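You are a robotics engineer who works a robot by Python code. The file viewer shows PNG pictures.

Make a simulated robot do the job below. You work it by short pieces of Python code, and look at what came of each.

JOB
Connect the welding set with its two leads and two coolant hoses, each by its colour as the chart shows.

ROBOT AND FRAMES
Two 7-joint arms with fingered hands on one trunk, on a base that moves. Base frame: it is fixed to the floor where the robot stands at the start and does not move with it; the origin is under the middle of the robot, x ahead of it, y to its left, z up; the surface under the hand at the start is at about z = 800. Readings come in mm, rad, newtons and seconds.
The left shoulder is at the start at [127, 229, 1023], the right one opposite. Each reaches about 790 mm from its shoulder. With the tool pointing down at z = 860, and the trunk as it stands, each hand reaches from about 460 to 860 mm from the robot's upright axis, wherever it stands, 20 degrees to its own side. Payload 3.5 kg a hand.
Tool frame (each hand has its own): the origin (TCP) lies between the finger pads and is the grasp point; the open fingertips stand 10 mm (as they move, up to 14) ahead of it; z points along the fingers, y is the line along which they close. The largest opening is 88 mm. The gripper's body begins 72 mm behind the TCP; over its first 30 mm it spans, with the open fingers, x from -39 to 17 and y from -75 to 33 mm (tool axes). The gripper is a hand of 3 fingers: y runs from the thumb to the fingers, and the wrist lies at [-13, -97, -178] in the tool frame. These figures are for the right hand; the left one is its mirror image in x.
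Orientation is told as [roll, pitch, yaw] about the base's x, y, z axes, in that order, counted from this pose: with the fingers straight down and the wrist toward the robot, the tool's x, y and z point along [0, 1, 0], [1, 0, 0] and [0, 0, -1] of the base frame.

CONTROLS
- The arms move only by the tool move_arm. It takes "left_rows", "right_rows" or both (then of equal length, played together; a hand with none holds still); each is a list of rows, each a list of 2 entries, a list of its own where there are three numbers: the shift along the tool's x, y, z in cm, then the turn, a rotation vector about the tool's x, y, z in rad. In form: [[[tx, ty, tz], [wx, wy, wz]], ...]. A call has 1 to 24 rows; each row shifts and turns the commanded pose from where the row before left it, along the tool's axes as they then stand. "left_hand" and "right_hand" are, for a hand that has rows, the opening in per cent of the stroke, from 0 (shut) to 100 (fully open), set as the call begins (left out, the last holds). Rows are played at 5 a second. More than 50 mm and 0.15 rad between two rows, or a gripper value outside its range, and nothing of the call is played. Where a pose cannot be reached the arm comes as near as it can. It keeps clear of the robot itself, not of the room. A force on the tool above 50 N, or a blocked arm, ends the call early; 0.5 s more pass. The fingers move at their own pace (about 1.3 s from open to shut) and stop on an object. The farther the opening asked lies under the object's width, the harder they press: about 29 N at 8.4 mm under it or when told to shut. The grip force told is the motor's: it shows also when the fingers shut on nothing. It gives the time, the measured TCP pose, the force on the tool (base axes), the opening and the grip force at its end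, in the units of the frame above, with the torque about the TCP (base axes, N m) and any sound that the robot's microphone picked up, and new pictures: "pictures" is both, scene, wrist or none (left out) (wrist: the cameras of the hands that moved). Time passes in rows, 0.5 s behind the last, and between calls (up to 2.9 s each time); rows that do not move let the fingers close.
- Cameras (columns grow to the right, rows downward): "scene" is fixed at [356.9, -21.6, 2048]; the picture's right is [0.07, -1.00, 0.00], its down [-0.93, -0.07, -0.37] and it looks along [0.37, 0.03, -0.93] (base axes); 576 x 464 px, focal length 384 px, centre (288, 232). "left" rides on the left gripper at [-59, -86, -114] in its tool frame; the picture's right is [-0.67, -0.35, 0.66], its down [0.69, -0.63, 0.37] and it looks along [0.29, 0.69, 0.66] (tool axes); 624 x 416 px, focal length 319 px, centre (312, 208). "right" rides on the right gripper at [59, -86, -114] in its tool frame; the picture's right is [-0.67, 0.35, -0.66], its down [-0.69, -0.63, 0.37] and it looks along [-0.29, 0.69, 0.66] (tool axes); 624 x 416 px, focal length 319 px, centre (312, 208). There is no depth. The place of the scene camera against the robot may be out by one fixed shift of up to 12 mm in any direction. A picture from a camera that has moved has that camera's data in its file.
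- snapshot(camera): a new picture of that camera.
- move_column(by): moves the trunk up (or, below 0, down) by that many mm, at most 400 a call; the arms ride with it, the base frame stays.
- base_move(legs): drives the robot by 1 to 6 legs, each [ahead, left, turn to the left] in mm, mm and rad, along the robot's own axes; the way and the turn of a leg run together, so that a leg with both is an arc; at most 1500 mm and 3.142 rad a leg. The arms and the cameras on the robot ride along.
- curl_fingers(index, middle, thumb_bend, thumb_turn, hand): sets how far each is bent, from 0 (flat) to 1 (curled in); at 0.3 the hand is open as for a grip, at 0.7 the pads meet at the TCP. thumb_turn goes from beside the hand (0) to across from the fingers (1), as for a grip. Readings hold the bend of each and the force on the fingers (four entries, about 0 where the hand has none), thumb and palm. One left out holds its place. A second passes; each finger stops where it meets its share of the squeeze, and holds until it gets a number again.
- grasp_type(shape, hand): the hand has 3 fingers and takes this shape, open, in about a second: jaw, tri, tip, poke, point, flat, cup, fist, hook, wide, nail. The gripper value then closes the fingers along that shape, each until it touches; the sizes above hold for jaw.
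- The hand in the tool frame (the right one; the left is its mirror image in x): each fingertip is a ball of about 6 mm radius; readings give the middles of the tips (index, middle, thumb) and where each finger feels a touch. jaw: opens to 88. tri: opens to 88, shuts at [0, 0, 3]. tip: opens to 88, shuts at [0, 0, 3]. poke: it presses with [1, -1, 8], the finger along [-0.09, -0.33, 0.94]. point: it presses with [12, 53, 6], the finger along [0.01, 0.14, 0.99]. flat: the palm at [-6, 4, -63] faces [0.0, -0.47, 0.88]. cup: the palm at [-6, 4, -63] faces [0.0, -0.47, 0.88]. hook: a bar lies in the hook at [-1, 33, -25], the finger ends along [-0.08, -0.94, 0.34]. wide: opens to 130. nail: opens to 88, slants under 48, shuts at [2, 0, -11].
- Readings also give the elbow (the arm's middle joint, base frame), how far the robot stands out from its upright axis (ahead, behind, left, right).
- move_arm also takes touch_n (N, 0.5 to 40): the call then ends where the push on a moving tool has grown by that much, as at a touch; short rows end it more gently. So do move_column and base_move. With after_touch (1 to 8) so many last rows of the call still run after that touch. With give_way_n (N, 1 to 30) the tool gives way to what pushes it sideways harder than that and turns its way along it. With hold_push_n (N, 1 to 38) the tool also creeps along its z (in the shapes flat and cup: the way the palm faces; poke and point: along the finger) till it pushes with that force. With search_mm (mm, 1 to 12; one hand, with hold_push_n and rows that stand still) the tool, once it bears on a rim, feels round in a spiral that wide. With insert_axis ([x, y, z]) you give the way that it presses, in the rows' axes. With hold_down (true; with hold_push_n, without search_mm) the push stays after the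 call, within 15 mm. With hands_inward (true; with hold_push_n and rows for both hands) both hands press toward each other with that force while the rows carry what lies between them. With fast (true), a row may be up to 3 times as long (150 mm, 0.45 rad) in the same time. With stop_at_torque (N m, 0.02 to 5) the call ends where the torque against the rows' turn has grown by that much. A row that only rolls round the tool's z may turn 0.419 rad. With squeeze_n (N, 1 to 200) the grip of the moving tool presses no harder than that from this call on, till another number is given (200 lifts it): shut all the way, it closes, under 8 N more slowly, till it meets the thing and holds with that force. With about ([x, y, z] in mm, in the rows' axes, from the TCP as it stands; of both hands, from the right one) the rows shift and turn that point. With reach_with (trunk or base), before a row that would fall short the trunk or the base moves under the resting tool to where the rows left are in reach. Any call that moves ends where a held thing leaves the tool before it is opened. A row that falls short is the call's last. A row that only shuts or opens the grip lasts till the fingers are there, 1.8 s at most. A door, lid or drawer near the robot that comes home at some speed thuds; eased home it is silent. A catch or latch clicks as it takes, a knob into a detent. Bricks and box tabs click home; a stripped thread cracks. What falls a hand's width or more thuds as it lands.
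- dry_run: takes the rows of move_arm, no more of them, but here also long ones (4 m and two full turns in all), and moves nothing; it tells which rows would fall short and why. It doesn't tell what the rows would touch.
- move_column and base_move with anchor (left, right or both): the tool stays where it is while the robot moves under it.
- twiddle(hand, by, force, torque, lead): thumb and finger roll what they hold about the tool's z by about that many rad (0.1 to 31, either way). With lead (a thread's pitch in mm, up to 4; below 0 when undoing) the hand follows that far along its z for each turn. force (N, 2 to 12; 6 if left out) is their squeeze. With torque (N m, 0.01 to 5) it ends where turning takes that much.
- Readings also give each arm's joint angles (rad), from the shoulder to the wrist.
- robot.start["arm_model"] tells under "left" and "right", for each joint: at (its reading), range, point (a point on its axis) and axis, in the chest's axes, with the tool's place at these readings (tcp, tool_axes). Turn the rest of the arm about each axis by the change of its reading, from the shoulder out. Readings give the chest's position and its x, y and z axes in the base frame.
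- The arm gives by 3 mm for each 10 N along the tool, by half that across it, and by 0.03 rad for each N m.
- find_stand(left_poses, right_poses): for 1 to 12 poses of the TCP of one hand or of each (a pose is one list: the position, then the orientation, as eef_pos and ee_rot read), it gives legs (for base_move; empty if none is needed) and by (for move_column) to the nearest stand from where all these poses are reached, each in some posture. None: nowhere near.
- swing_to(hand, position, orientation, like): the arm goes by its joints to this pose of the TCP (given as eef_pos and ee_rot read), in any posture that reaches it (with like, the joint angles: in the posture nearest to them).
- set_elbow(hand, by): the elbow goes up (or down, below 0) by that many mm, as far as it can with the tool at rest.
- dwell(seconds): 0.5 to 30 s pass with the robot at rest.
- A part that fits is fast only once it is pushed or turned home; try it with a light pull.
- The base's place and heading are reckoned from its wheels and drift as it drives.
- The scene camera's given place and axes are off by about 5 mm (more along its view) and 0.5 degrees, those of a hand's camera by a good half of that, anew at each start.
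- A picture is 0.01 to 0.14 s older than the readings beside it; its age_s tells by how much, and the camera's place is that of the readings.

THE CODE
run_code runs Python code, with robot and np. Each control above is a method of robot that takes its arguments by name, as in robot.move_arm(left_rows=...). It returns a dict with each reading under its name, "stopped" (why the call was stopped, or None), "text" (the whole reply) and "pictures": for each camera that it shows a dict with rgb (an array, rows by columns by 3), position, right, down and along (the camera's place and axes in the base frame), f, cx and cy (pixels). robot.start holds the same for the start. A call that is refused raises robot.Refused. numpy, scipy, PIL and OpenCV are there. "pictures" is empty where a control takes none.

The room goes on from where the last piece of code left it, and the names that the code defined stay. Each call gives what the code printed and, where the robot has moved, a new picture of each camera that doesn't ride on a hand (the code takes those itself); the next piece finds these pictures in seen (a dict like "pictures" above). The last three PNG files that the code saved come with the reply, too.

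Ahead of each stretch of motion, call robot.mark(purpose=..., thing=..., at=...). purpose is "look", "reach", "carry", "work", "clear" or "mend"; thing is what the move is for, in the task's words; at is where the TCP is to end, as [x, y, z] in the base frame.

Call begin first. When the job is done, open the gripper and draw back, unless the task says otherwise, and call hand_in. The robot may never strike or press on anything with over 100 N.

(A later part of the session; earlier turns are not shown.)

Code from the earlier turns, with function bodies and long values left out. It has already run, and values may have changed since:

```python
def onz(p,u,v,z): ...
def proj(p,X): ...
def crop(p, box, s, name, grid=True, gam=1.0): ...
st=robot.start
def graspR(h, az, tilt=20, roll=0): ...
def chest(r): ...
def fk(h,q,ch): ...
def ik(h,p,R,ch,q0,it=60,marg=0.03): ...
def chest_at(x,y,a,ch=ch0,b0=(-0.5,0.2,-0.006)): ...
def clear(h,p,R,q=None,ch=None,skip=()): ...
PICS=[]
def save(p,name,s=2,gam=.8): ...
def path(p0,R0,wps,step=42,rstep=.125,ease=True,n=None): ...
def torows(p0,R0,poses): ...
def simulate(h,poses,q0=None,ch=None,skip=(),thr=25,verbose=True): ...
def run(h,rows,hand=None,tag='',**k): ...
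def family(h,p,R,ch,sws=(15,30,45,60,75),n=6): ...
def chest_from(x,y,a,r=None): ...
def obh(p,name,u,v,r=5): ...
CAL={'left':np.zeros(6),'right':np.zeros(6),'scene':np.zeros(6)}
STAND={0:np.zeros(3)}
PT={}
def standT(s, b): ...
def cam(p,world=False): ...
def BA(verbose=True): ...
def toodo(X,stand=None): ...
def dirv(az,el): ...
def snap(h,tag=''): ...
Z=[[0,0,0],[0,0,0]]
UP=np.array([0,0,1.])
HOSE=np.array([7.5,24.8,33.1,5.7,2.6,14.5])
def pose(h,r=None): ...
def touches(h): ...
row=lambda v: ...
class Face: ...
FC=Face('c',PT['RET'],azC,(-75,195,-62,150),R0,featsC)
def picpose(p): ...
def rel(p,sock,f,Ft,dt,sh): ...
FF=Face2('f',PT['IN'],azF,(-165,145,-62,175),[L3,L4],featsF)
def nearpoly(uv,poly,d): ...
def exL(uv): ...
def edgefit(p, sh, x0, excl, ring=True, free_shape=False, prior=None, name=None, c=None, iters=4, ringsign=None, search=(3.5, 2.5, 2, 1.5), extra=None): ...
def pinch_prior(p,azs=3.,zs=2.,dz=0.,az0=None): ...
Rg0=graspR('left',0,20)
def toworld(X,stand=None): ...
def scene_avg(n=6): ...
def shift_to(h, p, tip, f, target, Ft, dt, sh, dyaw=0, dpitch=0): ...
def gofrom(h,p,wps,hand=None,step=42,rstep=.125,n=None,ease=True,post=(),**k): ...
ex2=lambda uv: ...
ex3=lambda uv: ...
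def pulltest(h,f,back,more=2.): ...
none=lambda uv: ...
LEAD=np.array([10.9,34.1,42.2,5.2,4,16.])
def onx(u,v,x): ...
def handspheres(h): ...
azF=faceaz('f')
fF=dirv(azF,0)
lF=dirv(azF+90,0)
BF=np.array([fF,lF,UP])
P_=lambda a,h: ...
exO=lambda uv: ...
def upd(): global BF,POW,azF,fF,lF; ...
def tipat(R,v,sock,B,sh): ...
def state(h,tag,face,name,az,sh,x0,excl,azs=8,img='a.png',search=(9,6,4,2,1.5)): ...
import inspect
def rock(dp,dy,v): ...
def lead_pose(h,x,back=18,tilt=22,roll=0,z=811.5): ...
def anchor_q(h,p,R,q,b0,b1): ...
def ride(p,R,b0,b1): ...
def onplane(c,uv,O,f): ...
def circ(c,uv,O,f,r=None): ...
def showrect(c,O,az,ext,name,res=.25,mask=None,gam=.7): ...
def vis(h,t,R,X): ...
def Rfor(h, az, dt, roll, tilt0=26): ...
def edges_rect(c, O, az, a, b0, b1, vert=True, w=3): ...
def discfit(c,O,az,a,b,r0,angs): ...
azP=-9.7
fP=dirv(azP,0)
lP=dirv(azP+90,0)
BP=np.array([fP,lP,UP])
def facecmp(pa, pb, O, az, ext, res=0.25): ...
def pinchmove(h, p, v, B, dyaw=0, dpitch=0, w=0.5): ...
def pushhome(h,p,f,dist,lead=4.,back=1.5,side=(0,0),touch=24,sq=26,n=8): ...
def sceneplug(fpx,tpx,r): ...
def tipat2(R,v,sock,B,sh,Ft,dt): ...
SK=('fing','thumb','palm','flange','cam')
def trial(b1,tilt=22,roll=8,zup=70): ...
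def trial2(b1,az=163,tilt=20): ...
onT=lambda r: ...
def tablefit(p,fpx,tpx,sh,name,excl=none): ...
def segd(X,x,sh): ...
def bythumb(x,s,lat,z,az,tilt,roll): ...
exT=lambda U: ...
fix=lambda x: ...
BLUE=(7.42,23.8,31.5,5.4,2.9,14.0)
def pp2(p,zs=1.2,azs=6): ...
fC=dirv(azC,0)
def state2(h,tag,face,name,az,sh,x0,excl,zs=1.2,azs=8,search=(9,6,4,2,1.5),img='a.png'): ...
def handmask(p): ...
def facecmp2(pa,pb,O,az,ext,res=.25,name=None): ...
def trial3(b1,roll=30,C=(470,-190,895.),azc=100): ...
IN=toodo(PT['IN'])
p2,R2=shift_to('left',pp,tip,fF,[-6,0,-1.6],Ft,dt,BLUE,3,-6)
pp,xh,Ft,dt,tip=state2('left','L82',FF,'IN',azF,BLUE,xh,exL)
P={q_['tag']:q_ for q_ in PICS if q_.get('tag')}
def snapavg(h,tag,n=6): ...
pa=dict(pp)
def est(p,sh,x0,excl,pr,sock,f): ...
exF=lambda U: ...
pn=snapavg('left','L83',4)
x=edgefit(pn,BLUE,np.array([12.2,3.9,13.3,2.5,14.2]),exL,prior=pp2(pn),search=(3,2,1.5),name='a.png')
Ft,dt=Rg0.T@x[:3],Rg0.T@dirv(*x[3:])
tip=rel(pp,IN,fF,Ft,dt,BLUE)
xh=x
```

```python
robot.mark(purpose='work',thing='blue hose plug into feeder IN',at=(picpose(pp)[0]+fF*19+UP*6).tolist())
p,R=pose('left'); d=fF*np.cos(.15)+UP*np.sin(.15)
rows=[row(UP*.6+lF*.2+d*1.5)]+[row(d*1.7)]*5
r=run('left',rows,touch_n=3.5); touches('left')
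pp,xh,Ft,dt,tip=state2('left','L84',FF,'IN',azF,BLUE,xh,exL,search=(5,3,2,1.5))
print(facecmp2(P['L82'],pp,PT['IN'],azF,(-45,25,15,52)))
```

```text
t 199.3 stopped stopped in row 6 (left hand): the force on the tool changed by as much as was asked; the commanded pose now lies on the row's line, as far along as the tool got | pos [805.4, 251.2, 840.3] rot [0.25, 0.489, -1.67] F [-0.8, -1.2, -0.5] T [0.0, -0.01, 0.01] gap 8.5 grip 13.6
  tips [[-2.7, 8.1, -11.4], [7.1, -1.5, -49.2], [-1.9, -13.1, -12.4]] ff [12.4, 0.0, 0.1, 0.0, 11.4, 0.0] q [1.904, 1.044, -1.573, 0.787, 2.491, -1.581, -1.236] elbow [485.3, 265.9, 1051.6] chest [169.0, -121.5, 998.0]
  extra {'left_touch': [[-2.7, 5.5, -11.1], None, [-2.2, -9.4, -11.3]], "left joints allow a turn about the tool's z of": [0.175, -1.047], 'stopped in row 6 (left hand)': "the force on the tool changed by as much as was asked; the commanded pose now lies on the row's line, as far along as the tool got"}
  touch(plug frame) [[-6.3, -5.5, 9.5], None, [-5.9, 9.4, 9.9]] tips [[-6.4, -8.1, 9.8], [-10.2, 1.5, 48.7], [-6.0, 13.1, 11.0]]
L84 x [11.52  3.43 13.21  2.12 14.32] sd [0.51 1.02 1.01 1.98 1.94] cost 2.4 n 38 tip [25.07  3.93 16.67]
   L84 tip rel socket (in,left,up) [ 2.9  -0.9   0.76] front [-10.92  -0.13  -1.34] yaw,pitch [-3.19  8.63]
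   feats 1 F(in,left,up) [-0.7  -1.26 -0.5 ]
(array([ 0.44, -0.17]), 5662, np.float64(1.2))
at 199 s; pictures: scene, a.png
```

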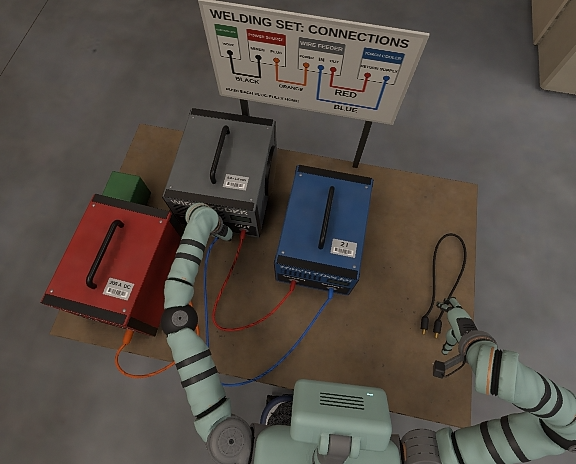

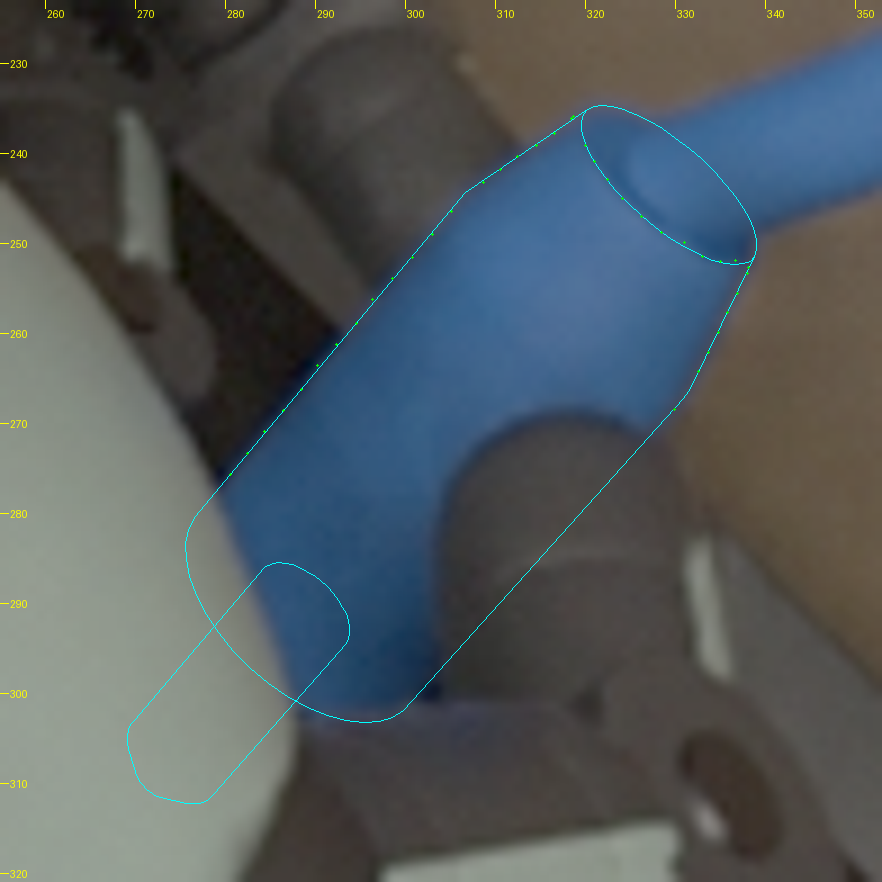

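```python
p,R=pose('left')
rows=[row(fF*1.2+UP*.3)]+[row(fF*.7+UP*1.15-lF*.4)]*4
r=run('left',rows,touch_n=7); touches('left')
pp,xh,Ft,dt,tip=state2('left','L85',FF,'IN',azF,BLUE,xh,exL,search=(7,5,3,2,1.5))
print(clear('left',*picpose(pp)))
showrect(cam(pp,True),PT['IN'],azF,(-50,40,-40,55),'b.png',.1,gam=.5)
```

```text
t 200.8 stopped None | pos [810.3, 249.0, 845.3] rot [0.247, 0.485, -1.672] F [-4.0, -0.7, -2.6] T [0.02, 0.01, -0.04] gap 8.2 grip 18.4
  tips [[-2.5, 8.8, -9.2], [7.1, -1.5, -49.2], [-1.9, -13.1, -12.4]] ff [18.1, 0.1, 0.0, 0.0, 14.9, 0.0] q [1.909, 1.014, -1.566, 0.735, 2.501, -1.607, -1.241] elbow [488.6, 256.6, 1047.7] chest [168.9, -121.4, 998.0]
  extra {'left_touch': [[-1.9, 4.5, -9.5], None, [-2.1, -9.1, -12.0]], "left joints allow a turn about the tool's z of": [0.175, -1.047]}
  touch(plug frame) [[-5.0, -4.5, 8.3], None, [-6.1, 9.1, 10.6]] tips [[-5.5, -8.8, 7.8], [-10.2, 1.5, 48.7], [-6.0, 13.1, 11.0]]
L85 x [11.66  3.15 10.66  2.48  6.36] sd [0.5  0.51 0.43 0.91 0.92] cost 3.1 n 42 tip [25.56  3.75 12.21]
   L85 tip rel socket (in,left,up) [ 7.5  -0.95  0.3 ] front [-6.49 -1.18 -0.11] yaw,pitch [0.92 1.68]
   feats 1 F(in,left,up) [-3.93 -1.04 -2.6 ]
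{'fing': (12, 'grey'), 'thumb': (19, 'grey'), 'palm': (9, 'grey'), 'flange': (4, 'grey'), 'cam': (52, 'red'), 'wrist': (7, 'grey')}
at 201 s; pictures: scene, a.png, b.png
```

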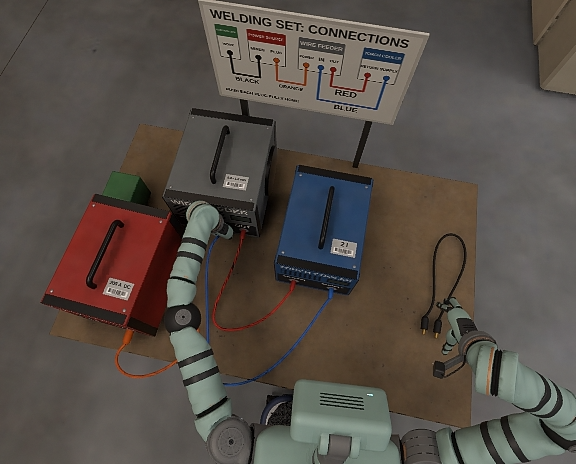

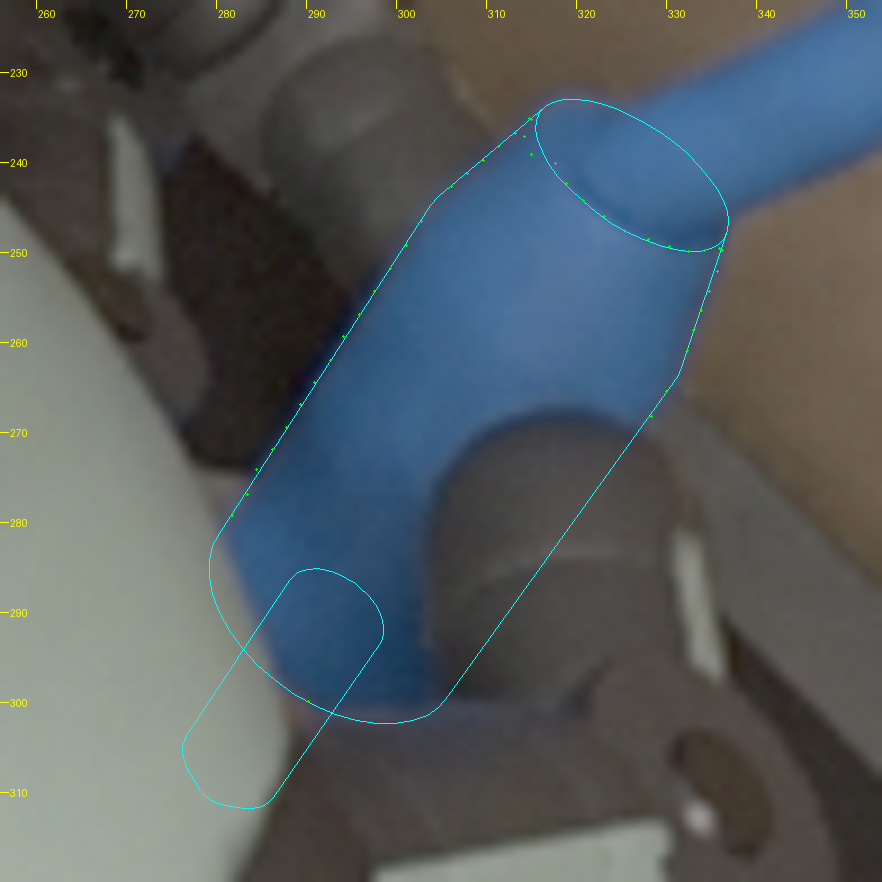

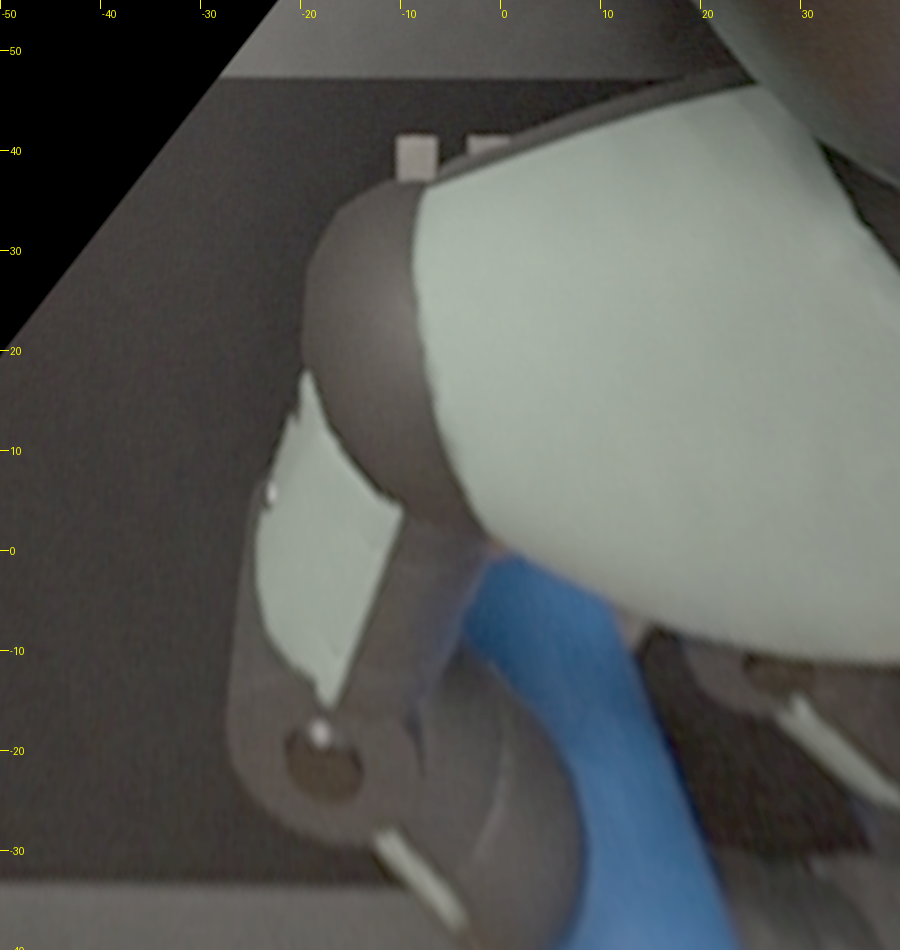

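```python
r=pushhome('left',pp,fF,12,lead=2,back=8,side=(-.2,-.8),touch=14,sq=20,n=7)
pp,xh,Ft,dt,tip=state2('left','L86',FF,'IN',azF,BLUE,np.array([9.5,3.3,8,4,-2.]),exL,search=(5,3,2,1.5))
```

```text
end clear {'fing': (7, 'grey'), 'thumb': (11, 'grey'), 'palm': (12, 'grey'), 'flange': (10, 'grey'), 'cam': (44, 'red'), 'wrist': (15, 'grey')}
t 202.6 stopped None | pos [819.6, 248.7, 844.2] rot [0.368, 0.491, -1.715] F [-16.8, -0.7, -2.8] T [0.0, -0.06, -0.04] gap 8.9 grip 19.6
  tips [[-3.5, 8.4, -11.1], [7.1, -1.5, -49.2], [-4.4, -12.9, -12.7]] ff [22.2, 0.0, 0.0, 0.1, 18.3, 0.0] q [1.876, 1.063, -1.517, 0.819, 2.431, -1.482, -1.379] elbow [481.4, 271.4, 1044.1] chest [168.1, -120.6, 998.6]
  extra {'left_touch': [[-1.7, 4.7, -9.5], None, [-2.7, -8.5, -10.3]], "left joints allow a turn about the tool's z of": [0.349, -0.873], 'heard': 'snap'}
  touch(plug frame) [[-4.8, -4.7, 8.3], None, [-6.1, 8.5, 8.8]] tips [[-7.1, -8.4, 9.2], [-10.2, 1.5, 48.7], [-8.5, 12.9, 10.4]]
L86 x [10.06  3.8   8.95  5.2  -0.62] sd [0.48 0.43 0.35 0.8  0.7 ] cost 4.4 n 42 tip [24.    5.07  8.8 ]
   L86 tip rel socket (in,left,up) [13.75  0.58  1.  ] front [-0.23  0.37  0.29] yaw,pitch [0.87 2.94]
   feats 1 F(in,left,up) [-16.68  -2.12  -2.8 ]
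at 203 s; pictures: scene, a.png
```

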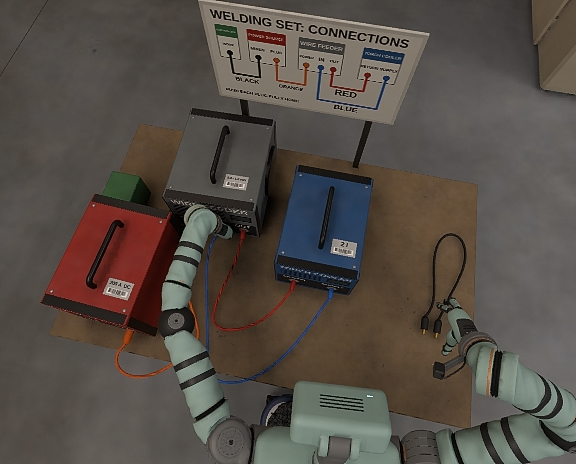

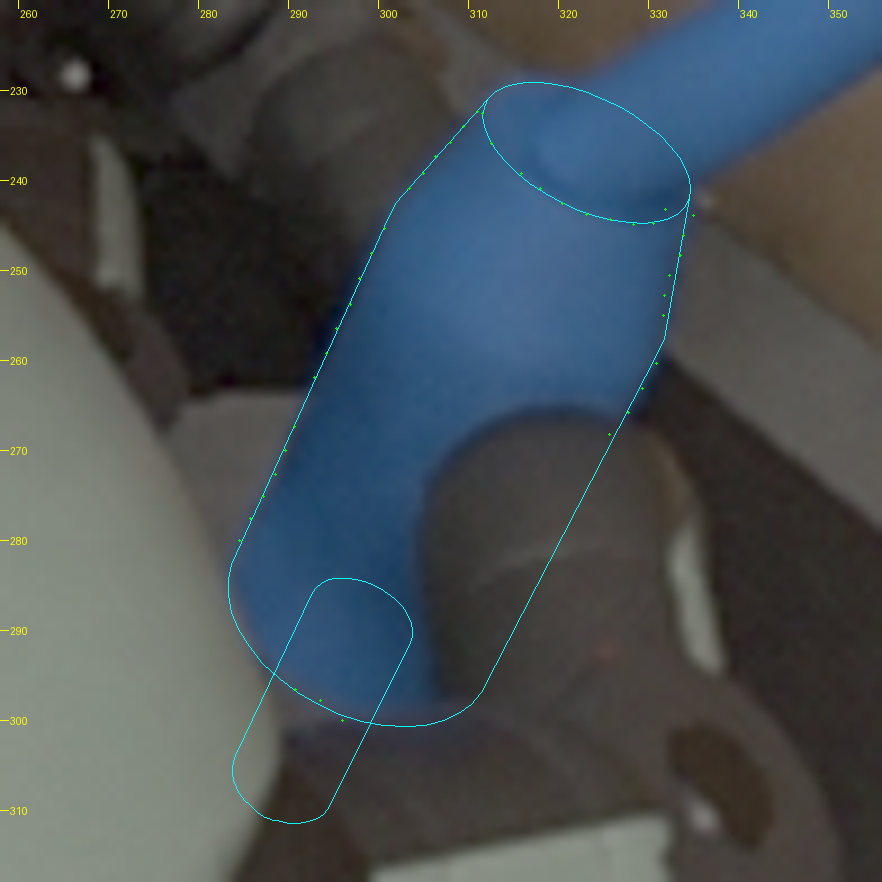

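```python
p,R=pose('left'); run('left',[row(-fF*4.5-UP*.2)]*2+[Z,Z,Z]); F=BF@np.array(st['left_mean force']); print(F)
if F[0]<2.5: run('left',[row(-fF*min(3,(4.5-F[0])*.4)),Z,Z]); print(BF@np.array(st['left_mean force']))
S=scene_avg(8); cS=cam(S); crop(S,(400,220,480,350),8,'a.png',.8)
for k in('L70','L71'):
    print(k,[onz(cam(P[k],True),*u,811) for u in ([(182,41),(194,56),(173,76),(187,93)] if k=='L70' else [(186,19),(198,36),(171,56),(186,73)])])
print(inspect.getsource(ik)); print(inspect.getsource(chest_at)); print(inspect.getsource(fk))
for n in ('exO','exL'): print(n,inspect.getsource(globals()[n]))
```

```text
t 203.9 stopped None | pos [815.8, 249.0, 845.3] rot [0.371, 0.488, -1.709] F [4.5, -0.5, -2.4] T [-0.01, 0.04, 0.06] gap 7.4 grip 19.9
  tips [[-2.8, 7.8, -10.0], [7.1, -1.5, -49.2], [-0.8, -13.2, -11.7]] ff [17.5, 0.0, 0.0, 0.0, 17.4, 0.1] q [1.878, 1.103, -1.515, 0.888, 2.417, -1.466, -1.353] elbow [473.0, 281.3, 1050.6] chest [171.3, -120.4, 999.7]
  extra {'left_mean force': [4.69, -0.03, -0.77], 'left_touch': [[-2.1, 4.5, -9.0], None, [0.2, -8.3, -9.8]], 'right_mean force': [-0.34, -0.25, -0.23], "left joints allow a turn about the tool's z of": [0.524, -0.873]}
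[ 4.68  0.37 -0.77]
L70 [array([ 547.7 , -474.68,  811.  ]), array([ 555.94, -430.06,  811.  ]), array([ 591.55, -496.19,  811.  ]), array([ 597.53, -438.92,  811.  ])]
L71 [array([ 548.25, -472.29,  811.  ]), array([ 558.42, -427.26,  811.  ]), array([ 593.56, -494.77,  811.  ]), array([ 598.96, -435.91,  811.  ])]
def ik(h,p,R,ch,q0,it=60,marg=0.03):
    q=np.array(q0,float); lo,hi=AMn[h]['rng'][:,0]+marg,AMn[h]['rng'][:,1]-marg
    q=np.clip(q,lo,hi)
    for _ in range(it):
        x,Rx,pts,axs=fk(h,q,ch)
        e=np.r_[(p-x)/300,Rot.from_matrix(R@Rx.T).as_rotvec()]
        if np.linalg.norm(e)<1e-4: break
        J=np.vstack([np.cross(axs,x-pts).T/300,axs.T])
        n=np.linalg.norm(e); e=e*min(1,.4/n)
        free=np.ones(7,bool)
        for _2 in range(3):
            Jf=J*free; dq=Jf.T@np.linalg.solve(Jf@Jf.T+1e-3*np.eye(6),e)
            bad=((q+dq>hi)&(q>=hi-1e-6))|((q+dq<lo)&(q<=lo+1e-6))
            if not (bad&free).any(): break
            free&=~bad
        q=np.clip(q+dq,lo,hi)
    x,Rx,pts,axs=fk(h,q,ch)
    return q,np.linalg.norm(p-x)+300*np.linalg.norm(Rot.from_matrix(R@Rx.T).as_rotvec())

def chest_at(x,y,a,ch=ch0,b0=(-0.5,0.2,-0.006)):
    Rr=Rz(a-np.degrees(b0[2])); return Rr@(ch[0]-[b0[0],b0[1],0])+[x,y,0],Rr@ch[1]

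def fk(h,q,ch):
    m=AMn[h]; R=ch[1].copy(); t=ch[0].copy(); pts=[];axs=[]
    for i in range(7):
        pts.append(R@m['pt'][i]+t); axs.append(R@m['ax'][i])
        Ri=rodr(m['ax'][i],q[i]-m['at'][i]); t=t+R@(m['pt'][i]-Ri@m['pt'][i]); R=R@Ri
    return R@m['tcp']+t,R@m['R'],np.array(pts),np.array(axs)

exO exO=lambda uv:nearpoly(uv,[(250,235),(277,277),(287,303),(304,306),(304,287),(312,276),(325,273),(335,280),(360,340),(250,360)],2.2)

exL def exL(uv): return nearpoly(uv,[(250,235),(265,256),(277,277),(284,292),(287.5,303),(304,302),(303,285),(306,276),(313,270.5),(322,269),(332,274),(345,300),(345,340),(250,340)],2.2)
at 204 s; pictures: scene, a.png
```

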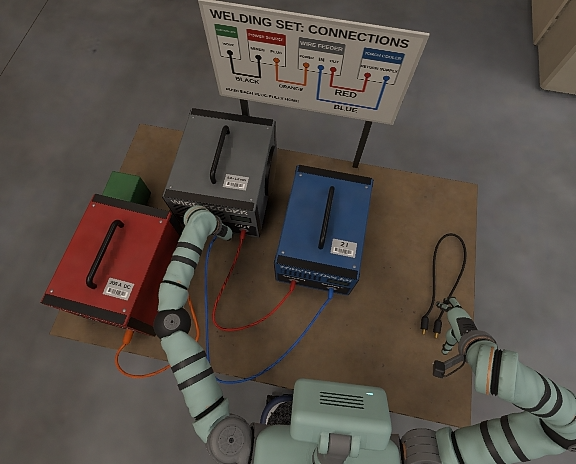

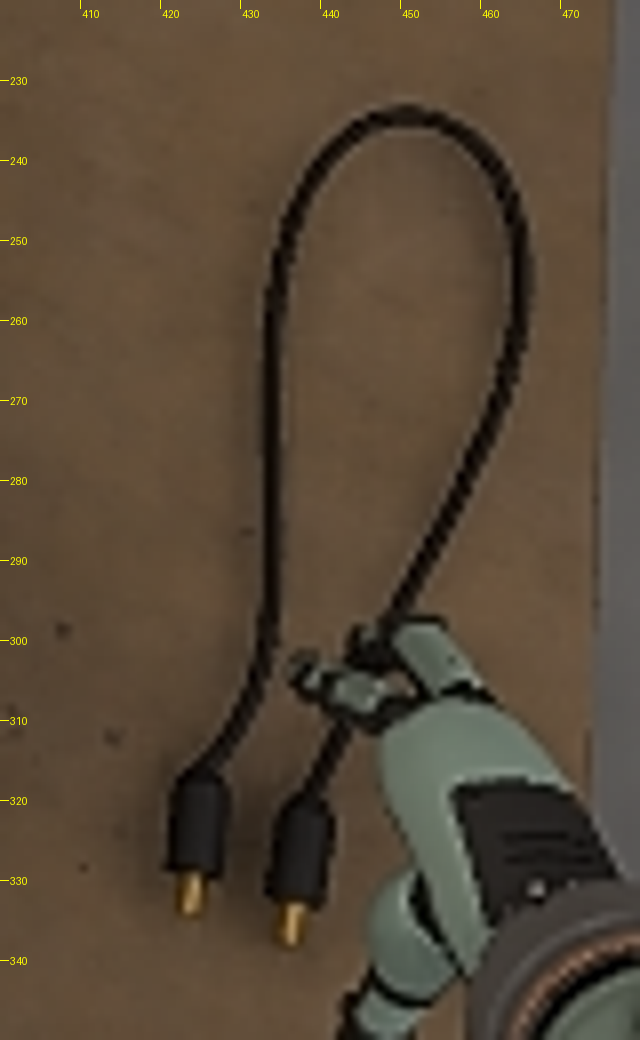

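```python
pts=[(425.2,316),(430,310),(433,302),(433.8,285),(434,260),(436,247),(441,238),(450,234.3),(458,237),(463.5,245),(465.3,255),(463,270),(456,286),(448,300),(439,319)]
X=np.array([onz(cS,*u,804.5) for u in pts]); print('cable',np.linalg.norm(np.diff(X,axis=0),axis=1).sum())
pr=snapavg('right','R10',3); save(pr,'a.png')
xk1=sceneplug((423.9,329.3),(425.2,316),10.9); xk2=sceneplug((436.9,332.6),(438.8,319),10.9); print(xk1,xk2)
b0=np.array(st['robot x, y, heading'])*[1,1,180/np.pi]; p,R=pose('left'); q=np.array(st['left_joint angles']); ch=chest(st); qr=np.array(st['right_joint angles']); pR,RR=pose('right')
def trial4(b1,b2,az2=178,verbose=True):
    print('STAND',b1,b2); c=chest_from(*b1)
    xg=xk1.copy(); xg[3]=164; xg[1]+=18
    pb,Rb=lead_pose('left',xg,back=22,tilt=24,z=811.3)
    pre=(pb+[15,-12,45],graspR('left',166,23,10))
    mid=(np.array([545,-380,935.]),graspR('left',105,20,5)); mrel=ride(*mid,b1,b0)
    ws=[(p-R[:,2]*35-fF*5,R),(np.array([700,195,925.]),graspR('left',20,22,20)),mrel]; print('  mrel',mrel[0])
    qa=simulate('left',path(p,R,ws),q,ch,thr=40,skip=SK)
    print('  ride',min(min(v[0] for v in clear('left',*ride(*mrel,b0,b0+(np.array(b1)-b0)*t)).values()) for t in np.linspace(0,1,9)))
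    qb=simulate('left',path(*mid,[pre,(pb,Rb)]),qa,c,thr=40,skip=SK)
    H1=(np.array([510,-205,900.]),graspR('left',80,24,5))
    qc=simulate('left',path(pb,Rb,[(pb+[0,20,40],graspR('left',152,24,0)),H1]),qb,c,thr=40)
    qd,c2,e=anchor_q('left',*H1,qc,b1,b2); print('  anchor',round(e,1),qd,fk('left',qd,c2)[2][3].round())
    x2=xk2.copy(); x2[3]=az2; p2,R2=lead_pose('right',x2,back=22,tilt=24,z=811.3); s2=ride(pR,RR,b0,b2); print('  right from',s2[0])
    qe=simulate('right',path(*s2,[(p2-R2[:,2]*60,R2),(p2,R2)]),qr,c2,thr=40,skip=SK)
    A=fk('left',qd,c2)[2]; Bq=fk('right',qe,c2)[2]; print('  wrist dist',np.linalg.norm(A[5]-Bq[5]).round(),A[5].round(),Bq[5].round(),Bq[3].round())
    return ws,mid,pre,(pb,Rb),H1
trial4((50,-610,0),(50,-300,-15)); trial4((50,-590,3),(40,-330,-25),170);
```

```text
cable 662.2777246977497
[ 552.83 -431.11  811.2   171.38    0.  ] [ 545.86 -470.81  811.2   168.38    0.  ]
STAND (50, -610, 0) (50, -300, -15)
  mrel [585.73 113.21 935.  ]
sim n 19 err 0.0 dq 0.22 q [ 2.61  1.29 -1.97  2.2   2.09 -1.86  2.04] elbow [ 396.  292. 1188.] {'wrist': (35, 'grey'), 'fore': (36, 'red')}
  ride 39
sim n 12 err 0.0 dq 0.09 q [ 2.44  0.64 -2.34  1.64  2.6  -1.83  2.78] elbow [ 453. -362. 1155.] {}
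sim n 14 err 0.0 dq 0.26 q [ 2.63  2.11 -2.13  2.37  1.63 -1.57  0.94] elbow [ 189.  -79. 1060.] {}
  anchor 7.0 [ 2.94  1.1  -2.32  2.48  1.95 -1.5   2.06] [ 414.  -25. 1249.]
  right from [ 384.79 -624.69 1185.76]
sim n 16 err 0.0 dq 0.14 q [ 2.08  0.32 -1.71  1.07 -2.54  2.73 -2.01] elbow [ 423. -570. 1042.] {}
  wrist dist 261.0 [ 424. -254. 1077.] [ 626. -379.  970.] [ 423. -570. 1042.]
STAND (50, -590, 3) (40, -330, -25)
  mrel [596.69  67.16 935.  ]
sim n 19 err 0.0 dq 0.22 q [ 2.63  1.13 -1.97  2.12  2.1  -1.79  2.03] elbow [ 417.  251. 1203.] {'wrist': (34, 'grey'), 'fore': (36, 'red')}
  ride 33
sim n 12 err 0.0 dq 0.09 q [ 2.46  0.48 -2.35  1.53  2.68 -1.81  2.72] elbow [ 442. -369. 1152.] {}
sim n 14 err 0.0 dq 0.24 q [ 2.63  1.92 -2.16  2.37  1.61 -1.5   1.06] elbow [ 204.  -61. 1095.] {}
  anchor 63.9 [ 2.94  1.58 -2.38  2.48  2.07 -1.9   1.98] [ 447.    1. 1175.]
  right from [ 313.32 -707.9  1185.76]
sim n 16 err 57.1 dq 0.57 q [ 2.24 -0.27 -2.33  0.33 -1.81  2.57 -2.2 ] elbow [ 352. -493. 1014.] {}
  wrist dist 216.0 [ 467. -273. 1091.] [ 616. -384.  980.] [ 352. -493. 1014.]
at 204 s; pictures: a.png
```

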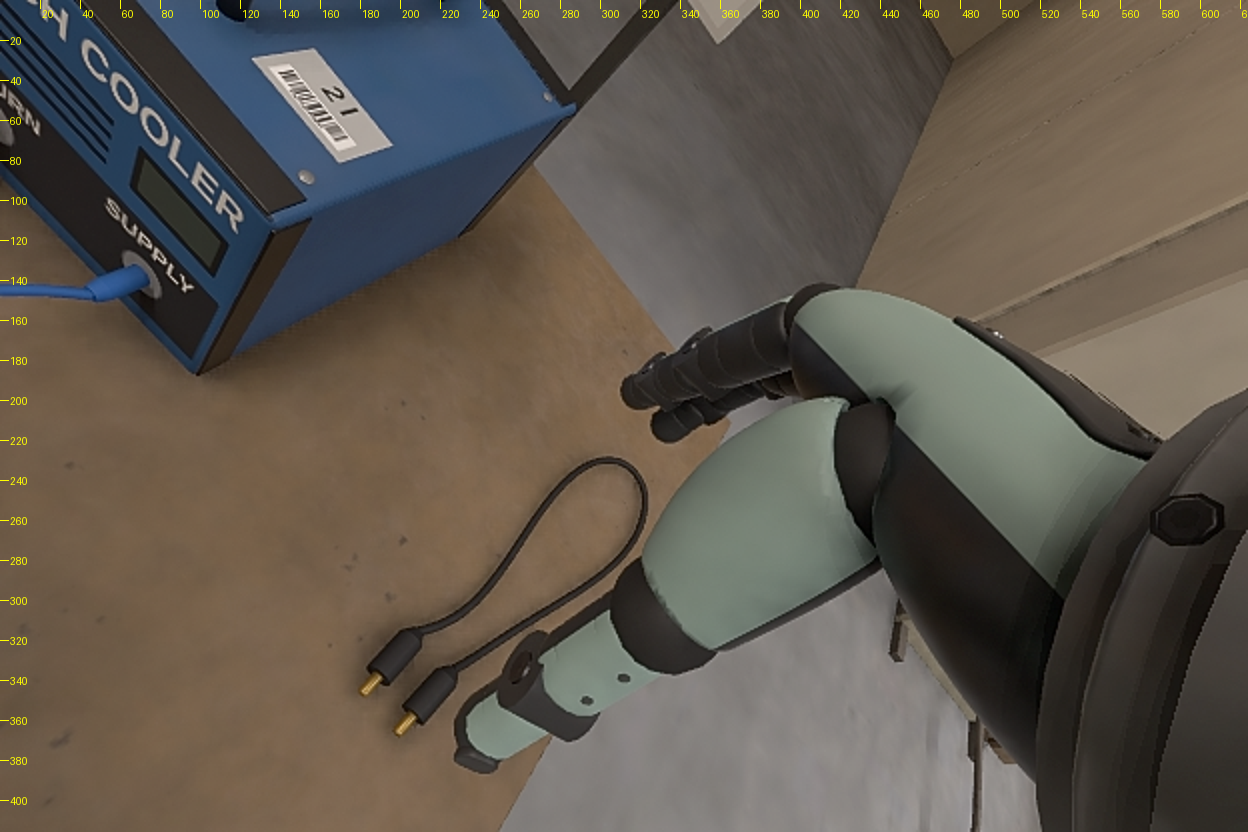

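```python
print(FC.add(pr,sr=12)); BA(False); print(CAL['right'])
def simq(h,poses,q,ch):
    emax=0;dq=0
    for p_,R_ in poses:
        qn,e=ik(h,p_,R_,ch,q); dq=max(dq,np.abs(qn-q).max()); q=qn; emax=max(emax,e)
    return q,round(emax),round(dq,2)
xg=xk1.copy(); xg[3]=164; xg[1]+=18; pb,Rb=lead_pose('left',xg,back=22,tilt=24,z=811.3); pre=(pb+[15,-12,45],graspR('left',166,23,10))
for b1 in [(50,-400,0),(50,-450,0),(50,-450,-8),(50,-500,0),(50,-500,-10),(50,-560,-10),(50,-610,0),(50,-420,8)]:
    c=chest_from(*b1); mid=(np.array([530,-360,935.]),graspR('left',105,20,5)); mrel=ride(*mid,b1,b0)
    ws=[(p-R[:,2]*35-fF*5,R),(np.array([700,195,925.]),graspR('left',20,22,20)),mrel]
    qa,e1,_=simq('left',path(p,R,ws),q,ch); qb,e2,d2=simq('left',path(*mid,[pre,(pb,Rb)]),qa,c)
    H1=(np.array([510,-205,900.]),graspR('left',80,24,5)); qc,e3,d3=simq('left',path(pb,Rb,[(pb+[0,20,40],graspR('left',152,24,0)),H1]),qb,c)
    print(b1,'L',e1,e2,d2,qb,fk('left',qb,c)[2][3].round(),e3,qc)
    for az2 in (160,180):
        x2=xk2.copy(); x2[3]=az2; p2,R2=lead_pose('right',x2,back=22,tilt=24,z=811.3); s2=ride(pR,RR,b0,b1)
        qe,e4,d4=simq('right',path(*s2,[(p2-R2[:,2]*60,R2),(p2,R2)]),qr,c); print('      R',az2,e4,d4,qe,fk('right',qe,c)[2][3].round())
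```

```text
17
[-1.91  0.02 -0.65 -2.75  4.01 -2.62]
(50, -400, 0) L 0 53 0.39 [ 2.31  0.18 -2.06  1.11  2.83 -2.13  2.97] [ 455. -283. 1088.] 36 [ 2.04  1.3  -1.33  2.44  1.99 -2.12  1.97]
      R 160 0 0.16 [ 2.05  0.54 -1.73  1.22 -2.08  2.6  -1.38] [ 486. -631. 1050.]
      R 180 0 0.12 [ 2.05  0.49 -1.69  1.28 -2.39  2.71 -1.71] [ 486. -617. 1048.]
(50, -450, 0) L 0 34 0.46 [ 2.34  0.28 -2.11  1.26  2.83 -2.09  2.97] [ 460. -304. 1107.] 10 [ 1.79  1.48 -1.09  2.48  1.95 -2.11  1.79]
      R 160 0 0.18 [ 2.14  0.35 -1.88  1.04 -1.86  2.51 -1.37] [ 479. -622. 1059.]
      R 180 0 0.15 [ 2.12  0.32 -1.76  1.09 -2.26  2.66 -1.71] [ 479. -612. 1050.]
(50, -450, -8) L 0 28 0.31 [ 2.4   0.45 -2.24  1.46  2.83 -1.95  2.97] [ 482. -316. 1136.] 33 [ 2.94  1.66 -2.42  2.48  1.79 -1.66  1.58]
      R 160 15 0.25 [ 2.28 -0.04 -2.34  0.64 -1.51  2.54 -1.72] [ 425. -568. 1049.]
      R 180 4 0.36 [ 2.31 -0.06 -2.22  0.73 -1.69  2.43 -1.85] [ 419. -559. 1058.]
(50, -500, 0) L 0 14 0.43 [ 2.35  0.4  -2.14  1.38  2.8  -2.07  2.97] [ 464. -322. 1120.] 0 [ 2.76  1.67 -2.27  2.48  1.66 -1.56  1.46]
      R 160 8 0.28 [ 2.28  0.07 -2.3   0.77 -1.39  2.43 -1.51] [ 450. -591. 1065.]
      R 180 1 0.27 [ 2.3   0.03 -2.2   0.81 -1.64  2.41 -1.72] [ 443. -579. 1067.]
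(50, -500, -10) L 0 4 0.23 [ 2.42  0.63 -2.29  1.63  2.75 -1.9   2.97] [ 491. -331. 1151.] 36 [ 2.94  2.09 -2.35  2.48  1.82 -1.92  1.37]
      R 160 48 0.34 [ 2.24 -0.27 -2.54  0.33 -1.56  2.83 -2.02] [ 397. -583. 1011.]
      R 180 46 0.36 [ 2.23 -0.36 -2.54  0.24 -1.78  2.83 -2.34] [ 384. -564.  998.]
(50, -560, -10) L 0 0 0.09 [ 2.41  0.81 -2.31  1.77  2.62 -1.89  2.97] [ 491. -334. 1154.] 14 [ 2.94  2.43 -2.24  2.48  1.8  -2.07  1.11]
      R 160 85 0.43 [ 2.25 -0.36 -2.54  0.25 -1.49  2.83 -1.94] [ 382. -622. 1004.]
      R 180 89 0.4 [ 2.3  -0.37 -2.54  0.27 -1.66  2.83 -2.29] [ 378. -616. 1012.]
(50, -610, 0) L 0 0 0.1 [ 2.42  0.65 -2.31  1.64  2.59 -1.85  2.8 ] [ 454. -358. 1152.] 0 [ 2.57  2.1  -2.08  2.37  1.63 -1.55  0.94]
      R 160 70 0.24 [ 2.21 -0.26 -2.54  0.28 -1.45  2.83 -1.84] [ 410. -635. 1006.]
      R 180 80 0.38 [ 2.23 -0.33 -2.54  0.24 -1.67  2.83 -2.17] [ 394. -619. 1000.]
(50, -420, 8) L 0 43 0.33 [ 2.25 -0.02 -1.95  0.82  2.83 -2.34  2.97] [ 425. -296. 1051.] 26 [ 1.79  1.08 -1.03  2.32  2.02 -2.37  1.95]
      R 160 2 0.18 [ 1.99  0.74 -1.67  1.4  -2.05  2.56 -1.21] [ 516. -651. 1047.]
      R 180 0 0.13 [ 2.    0.68 -1.65  1.45 -2.35  2.7  -1.56] [ 517. -632. 1047.]
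at 204 s; pictures: none, as the robot has not moved
```

```python
b1=(50,-600,0); b2=(50,-385,0); c1=chest_from(*b1); c2=chest_from(*b2)
mid=(np.array([540,-372,935.]),graspR('left',105,20,5)); mrel=ride(*mid,b1,b0)
wsA=[(p-R[:,2]*35-fF*5,R),(np.array([700,195,925.]),graspR('left',20,22,20)),mrel]
qa=simulate('left',path(p,R,wsA),q,ch,thr=40); qb=simulate('left',path(*mid,[pre,(pb,Rb)]),qa,c1,skip=SK)
H0=(np.array([520,-395,900.]),graspR('left',80,24,5)); qc=simulate('left',path(pb,Rb,[(pb+[0,8,40],graspR('left',150,24,0)),H0]),qb,c1)
H1=ride(*H0,b1,b2); x2=xk2.copy(); x2[3]=175; p2,R2=lead_pose('right',x2,back=22,tilt=24,z=811.3); s2=ride(pR,RR,b0,b2)
qe=simulate('right',path(*s2,[(p2-R2[:,2]*60,R2),(p2,R2)]),qr,c2,skip=SK)
CL=(np.array([470,-235,960.]),graspR('left',20,24,20)); CR=(np.array([470,-540,960.]),graspR('right',-15,24,-20))
qf=simulate('right',path(p2,R2,[(p2+[0,-10,45],graspR('right',190,24,0)),(np.array([510,-520,920.]),graspR('right',270,24,-5)),CR]),qe,c2)
qg=simulate('left',path(*H1,[CL]),qc,c2)
MIN=PT['PLUS']+lP*125; print(MIN)
for b3 in [(0,880,0),(0,950,0),(0,1030,-10),(-30,820,0)]:
    c3=chest_from(*b3); a=ride(*CR,b2,b3); l=ride(*CL,b2,b3); print(b3,'R at',a[0].round(),'L at',l[0].round())
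    R0r=graspR('right',0,20); Rm=graspR('right',azP,26,-20); pm=tipat2(Rm,(-20,0,0),MIN,BP,LEAD,R0r.T@np.array([15,-2.3,9]),R0r.T@np.array([1,0,0.]))
    simulate('right',path(*a,[(pm-fP*30,Rm),(pm+fP*38,Rm)]),qf,c3,thr=20,skip=SK)
```

```text
sim n 19 err 0.0 dq 0.22 q [ 2.62  1.29 -1.97  2.21  2.1  -1.87  2.05] elbow [ 395.  292. 1189.] {'fing': (20, 'grey'), 'thumb': (24, 'grey'), 'palm': (25, 'grey'), 'flange': (23, 'grey'), 'wrist': (35, 'grey'), 'fore': (36, 'red')}
sim n 12 err 0.0 dq 0.09 q [ 2.44  0.61 -2.34  1.62  2.62 -1.83  2.78] elbow [ 453. -361. 1154.] {}
sim n 14 err 0.0 dq 0.11 q [ 2.53  1.32 -1.93  2.42  1.8  -1.67  1.78] elbow [ 361. -179. 1174.] {}
sim n 19 err 0.0 dq 0.12 q [ 2.04  0.55 -1.69  1.31 -2.35  2.7  -1.64] elbow [ 487. -620. 1048.] {}
sim n 26 err 96.5 dq 0.51 q [ 2.94  1.17 -2.2   2.48 -1.87  0.93 -2.97] elbow [ 321. -756. 1245.] {}
sim n 10 err 0.0 dq 0.15 q [ 2.54  1.42 -1.61  2.41  2.18 -1.42  0.52] elbow [ 338.   55. 1173.] {}
[496.1  584.74 854.2 ]
(0, 880, 0) R at [420. 725. 960.] L at [ 420. 1030.  960.]
sim n 8 err 180.6 dq 0.19 q [ 2.94  1.21 -2.54  2.48 -2.17  0.82 -2.97] elbow [ 271.  493. 1234.] {}
(0, 950, 0) R at [420. 795. 960.] L at [ 420. 1100.  960.]
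sim n 9 err 258.8 dq 0.19 q [ 2.94  1.26 -2.54  2.48 -2.22  0.93 -2.97] elbow [ 265.  549. 1226.] {}
(0, 1030, -10) R at [387. 804. 960.] L at [ 440. 1105.  960.]
sim n 9 err 298.8 dq 0.22 q [ 2.94  1.23 -2.54  2.48 -2.32  0.84 -2.97] elbow [ 196.  596. 1230.] {}
(-30, 820, 0) R at [390. 665. 960.] L at [390. 970. 960.]
sim n 7 err 107.5 dq 0.27 q [ 2.66  1.25 -2.54  2.33 -2.37  0.6  -2.97] elbow [ 278.  415. 1187.] {}
at 204 s; pictures: none, as the robot has not moved
```

```python
def seqq(h,p,R,q,ch,ws,nm='',thr=30,skip=SK):
    print(nm,end=' '); q=simulate(h,path(p,R,ws),q,ch,thr=thr,skip=skip); return q
CR=(np.array([480,-455,1000.]),graspR('right',60,18,-30))
qf=seqq('right',p2,R2,qe,c2,[(p2+[-5,-5,50],graspR('right',160,24,-8)),(np.array([510,-470,930.]),graspR('right',115,20,-28)),CR],'R lift')
CL=(np.array([450,-120,960.]),graspR('left',35,24,20)); qg=seqq('left',*H1,qc,c2,[CL],'L carry')
for b3 in [(-60,200,0),(-40,150,0),(-60,260,0),(-60,230,10)]:
    c3=chest_from(*b3); a=ride(*CR,b2,b3); l=ride(*CL,b2,b3); print(b3,'R at',a[0].round(),'L at',l[0].round(),clear('right',*a,qf,c3))
    Rm=graspR('left',azP,26,28); pm=tipat2(Rm,(-20,0,0),MIN,BP,LEAD,Rg0.T@np.array([15,2.3,9]),Rg0.T@np.array([1,0,0.]))
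    seqq('left',*l,qg,c3,[(pm-fP*30,Rm),(pm+fP*38,Rm)],'  L MINUS',thr=20)
# WORK, either way round
for b4,az,roll,sock in [((250,1000,-30),-7,-30,(871,578)),((250,1000,-30),-7,-70,(871,578)),((450,1150,-60),-7,-70,(871,578)),((450,1150,-60),15,-30,(871,600)),((200,900,0),-97,0,(925,620)),((400,1100,-45),-97,-10,(925,620))]:
    c4=chest_from(*b4); a=ride(*CR,b2,b4); Rw=graspR('right',az,24,roll); pw=np.r_[sock,845]-dirv(az,0)*20
    print(b4,az,roll,'from',a[0].round()); seqq('right',*a,qf,c4,[(pw+[-60,120,40],graspR('right',az+10,24,roll)),(pw,Rw)],'  ')
```

```text
R lift sim n 19 err 0.0 dq 0.17 q [ 1.71  0.67 -0.41  2.04 -2.58  2.83  0.85] elbow [ 480. -691.  994.] {}
L carry sim n 8 err 7.1 dq 0.4 q [ 2.94  1.82 -2.08  2.48  2.23 -1.59  0.49] elbow [ 241.  122. 1130.] {}
(-60, 200, 0) R at [ 370.  130. 1000.] L at [340. 465. 960.] {'fing': (277, 'red'), 'thumb': (290, 'red'), 'palm': (252, 'table'), 'flange': (295, 'red'), 'cam': (312, 'table'), 'wrist': (316, 'red'), 'upper': (136, 'table'), 'fore': (138, 'table')}
  L MINUS sim n 10 err 8.7 dq 0.29 q [ 2.67  1.72 -2.53  1.89  2.25 -0.96 -1.36] elbow [ 163.  701. 1123.] {}
(-40, 150, 0) R at [ 390.   80. 1000.] L at [360. 415. 960.] {'fing': (302, 'blue'), 'thumb': (266, 'blue'), 'palm': (247, 'table'), 'flange': (305, 'table'), 'cam': (310, 'blue'), 'wrist': (317, 'blue'), 'upper': (136, 'table'), 'fore': (138, 'table')}
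  L MINUS sim n 10 err 47.4 dq 0.26 q [ 2.94  2.13 -2.54  1.94  2.18 -1.4  -1.28] elbow [ 107.  683. 1041.] {}
(-60, 260, 0) R at [ 370.  190. 1000.] L at [340. 525. 960.] {'fing': (224, 'red'), 'thumb': (234, 'red'), 'palm': (231, 'red'), 'flange': (244, 'red'), 'cam': (313, 'table'), 'wrist': (267, 'red'), 'upper': (136, 'table'), 'fore': (138, 'table')}
  L MINUS sim n 10 err 12.7 dq 0.26 q [ 2.66  1.59 -2.5   1.99  2.16 -0.85 -1.16] elbow [ 190.  741. 1144.] {}
(-60, 230, 10) R at [ 376.  236. 1000.] L at [288. 560. 960.] {'fing': (187, 'red'), 'thumb': (187, 'red'), 'palm': (194, 'red'), 'flange': (206, 'red'), 'cam': (270, 'red'), 'wrist': (231, 'red'), 'upper': (136, 'table'), 'fore': (138, 'table')}
  L MINUS sim n 12 err 10.5 dq 0.24 q [ 2.47  1.32 -2.3   1.81  2.36 -0.81 -1.36] elbow [ 179.  708. 1153.] {}
(250, 1000, -30) -7 -30 from [ 587.  724. 1000.]
   sim n 11 err 0.0 dq 0.15 q [ 1.68  0.37 -0.51  0.85 -2.81  1.92  0.92] elbow [516. 591. 953.] {'wrist': (-50, 'red'), 'upper': (-77, 'red'), 'fore': (-105, 'red')}
(250, 1000, -30) -7 -70 from [ 587.  724. 1000.]
   sim n 12 err 0.0 dq 0.19 q [ 1.89  0.35 -1.28  0.91 -2.81  1.86  1.19] elbow [534. 619. 997.] {'upper': (-80, 'red'), 'fore': (-78, 'red')}
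(450, 1150, -60) -7 -70 from [ 604.  743. 1000.]
   sim n 12 err 0.0 dq 0.18 q [ 1.86  0.27 -1.2   1.12 -2.81  1.73  1.01] elbow [520. 691. 983.] {'upper': (-30, 'red'), 'fore': (-30, 'red')}
(450, 1150, -60) 15 -30 from [ 604.  743. 1000.]
   sim n 11 err 0.0 dq 0.24 q [ 1.87  0.14 -0.58  0.51 -2.6   2.    0.04] elbow [544. 714. 991.] {'wrist': (-50, 'red'), 'upper': (-22, 'red'), 'fore': (-53, 'red')}
(200, 900, 0) -97 0 from [ 630.  830. 1000.]
   sim n 26 err 101.1 dq 0.22 q [ 1.74  0.78 -1.    0.94 -2.83  1.77  2.97] elbow [624. 575. 999.] {'upper': (-107, 'red'), 'fore': (-105, 'red')}
(400, 1100, -45) -97 -10 from [ 655.  746. 1000.]
   sim n 19 err 0.0 dq 0.18 q [ 1.85  0.27 -1.01  0.92 -2.8   1.65  2.81] elbow [587. 675. 986.] {'upper': (-85, 'red'), 'fore': (-84, 'red')}
at 204 s; pictures: none, as the robot has not moved
```

```python
for b2_ in [(50,-385,0),(50,-330,0)]:
    print(b2_); family('right',p2,R2,chest_from(*b2_),sws=(20,35,50))
for b4,az,roll,sock in [((700,1300,-80),-7,-70,(871,578)),((700,1300,-80),15,-30,(871,600)),((550,1300,-55),-7,-70,(871,578)),((550,1300,-55),-97,-10,(925,620))]:
    Rw=graspR('right',az,24,roll); pw=np.r_[sock,845]-dirv(az,0)*20; print(b4,az,roll); family('right',pw,Rw,chest_from(*b4),sws=(30,55))
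for X in [(1100,1000,0),(1100,1650,0),(300,1650,0),(700,1600,0)]: print(proj(cS,np.array(X,float)))
```

```text
(50, -385, 0)
  sw 20 [ 2.45  0.31 -2.43  1.29 -1.26  1.96 -1.45] [ 451. -535. 1135.] {}
  sw 35 [ 2.34  0.42 -2.21  1.3  -1.54  2.12 -1.42] [ 466. -568. 1117.] {}
  sw 50 [ 2.21  0.5  -1.97  1.3  -1.86  2.33 -1.45] [ 478. -596. 1089.] {}
(50, -330, 0)
  sw 20 [ 2.47  0.44 -2.48  1.43 -1.28  1.85 -1.43] [ 451. -516. 1151.] {}
  sw 35 [ 2.36  0.56 -2.26  1.44 -1.56  2.03 -1.4 ] [ 464. -554. 1130.] {}
  sw 50 [ 2.21  0.65 -2.01  1.44 -1.88  2.27 -1.43] [ 474. -586. 1100.] {}
(700, 1300, -80) -7 -70
  sw 30 [ 2.39  0.38 -2.28  1.2   2.08 -0.62 -1.79] [ 604.  867. 1126.] {}
  sw 30 [ 2.39  0.38 -2.28  1.2  -1.38  0.62  1.04] [ 604.  867. 1126.] {}
  sw 55 [ 2.18  0.5  -1.88  1.2   1.76 -0.92 -1.64] [ 565.  840. 1083.] {}
  sw 55 [ 2.18  0.5  -1.88  1.2  -1.87  0.92  1.01] [ 565.  840. 1083.] {}
(700, 1300, -80) 15 -30
(550, 1300, -55) -7 -70
  sw 30 [ 2.37  0.64 -2.39  1.29  1.95 -0.71 -1.47] [ 581.  820. 1135.] {}
  sw 30 [ 2.37  0.64 -2.39  1.29 -1.56  0.71  1.31] [ 581.  820. 1135.] {}
  sw 55 [ 2.15  0.79 -1.95  1.3   1.69 -1.03 -1.36] [ 545.  785. 1089.] {}
  sw 55 [ 2.15  0.79 -1.95  1.3  -2.    1.03  1.22] [ 545.  785. 1090.] {}
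(550, 1300, -55) -97 -10
  sw 30 [ 2.31  0.47 -2.33  0.91  2.49 -0.73 -0.13] [ 627.  840. 1109.] {}
  sw 30 [ 2.31  0.47 -2.33  0.91 -1.03  0.73  2.64] [ 627.  840. 1109.] {}
  sw 55 [ 2.15  0.56 -1.9   0.91  2.05 -0.94  0.07] [ 606.  813. 1078.] {}
  sw 55 [ 2.15  0.56 -1.9   0.91 -1.59  0.94  2.72] [ 606.  813. 1078.] {}
[118.97 230.89]
[  7.51 222.75]
[-48.26 370.21]
[ -9.26 291.89]
at 204 s; pictures: none, as the robot has not moved
```

```python
robot.mark(purpose='clear',thing='blue hose plug in feeder IN',at=wsA[0][0].tolist())
p,R=pose('left'); p1=p+fF*1.7
rows=[row(fF*1.7),Z]+torows(p1,R,path(p1,R,wsA,n=20)); d=robot.dry_run(left_rows=rows)['text']; print(d[:40])
r=run('left',rows,hand=36)
pp=snapavg('left','L87',3); save(pp,'b.png')
u=proj(cam(pp,True),PT['POW']); print(u); crop(pp,(int(u[0])-40,max(0,int(u[1])-40),int(u[0])+40,max(0,int(u[1])-40)+80),12,'a.png',1.3)
```

```text
every row is in reach
left fingertips at
t 208.7 stopped None | pos [577.4, 111.9, 933.6] rot [0.358, 0.088, 0.273] F [0.1, -0.4, -0.2] T [-0.02, 0.0, -0.01] gap 31.7 grip 0.2
  tips [[-0.8, 22.3, -9.7], [7.4, -3.5, -40.0], [-1.5, -22.6, -11.2]] ff [0.1, 0.0, 0.0, 0.0, 0.0, 0.0] q [2.62, 1.297, -1.958, 2.227, 2.112, -1.885, 2.058] elbow [390.0, 293.6, 1185.2] chest [168.8, -120.8, 997.2]
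  extra {"left joints allow a turn about the tool's z of": [1.92, -1.222]}
[230.37 175.6 ]
at 209 s; pictures: scene, b.png, a.png
```

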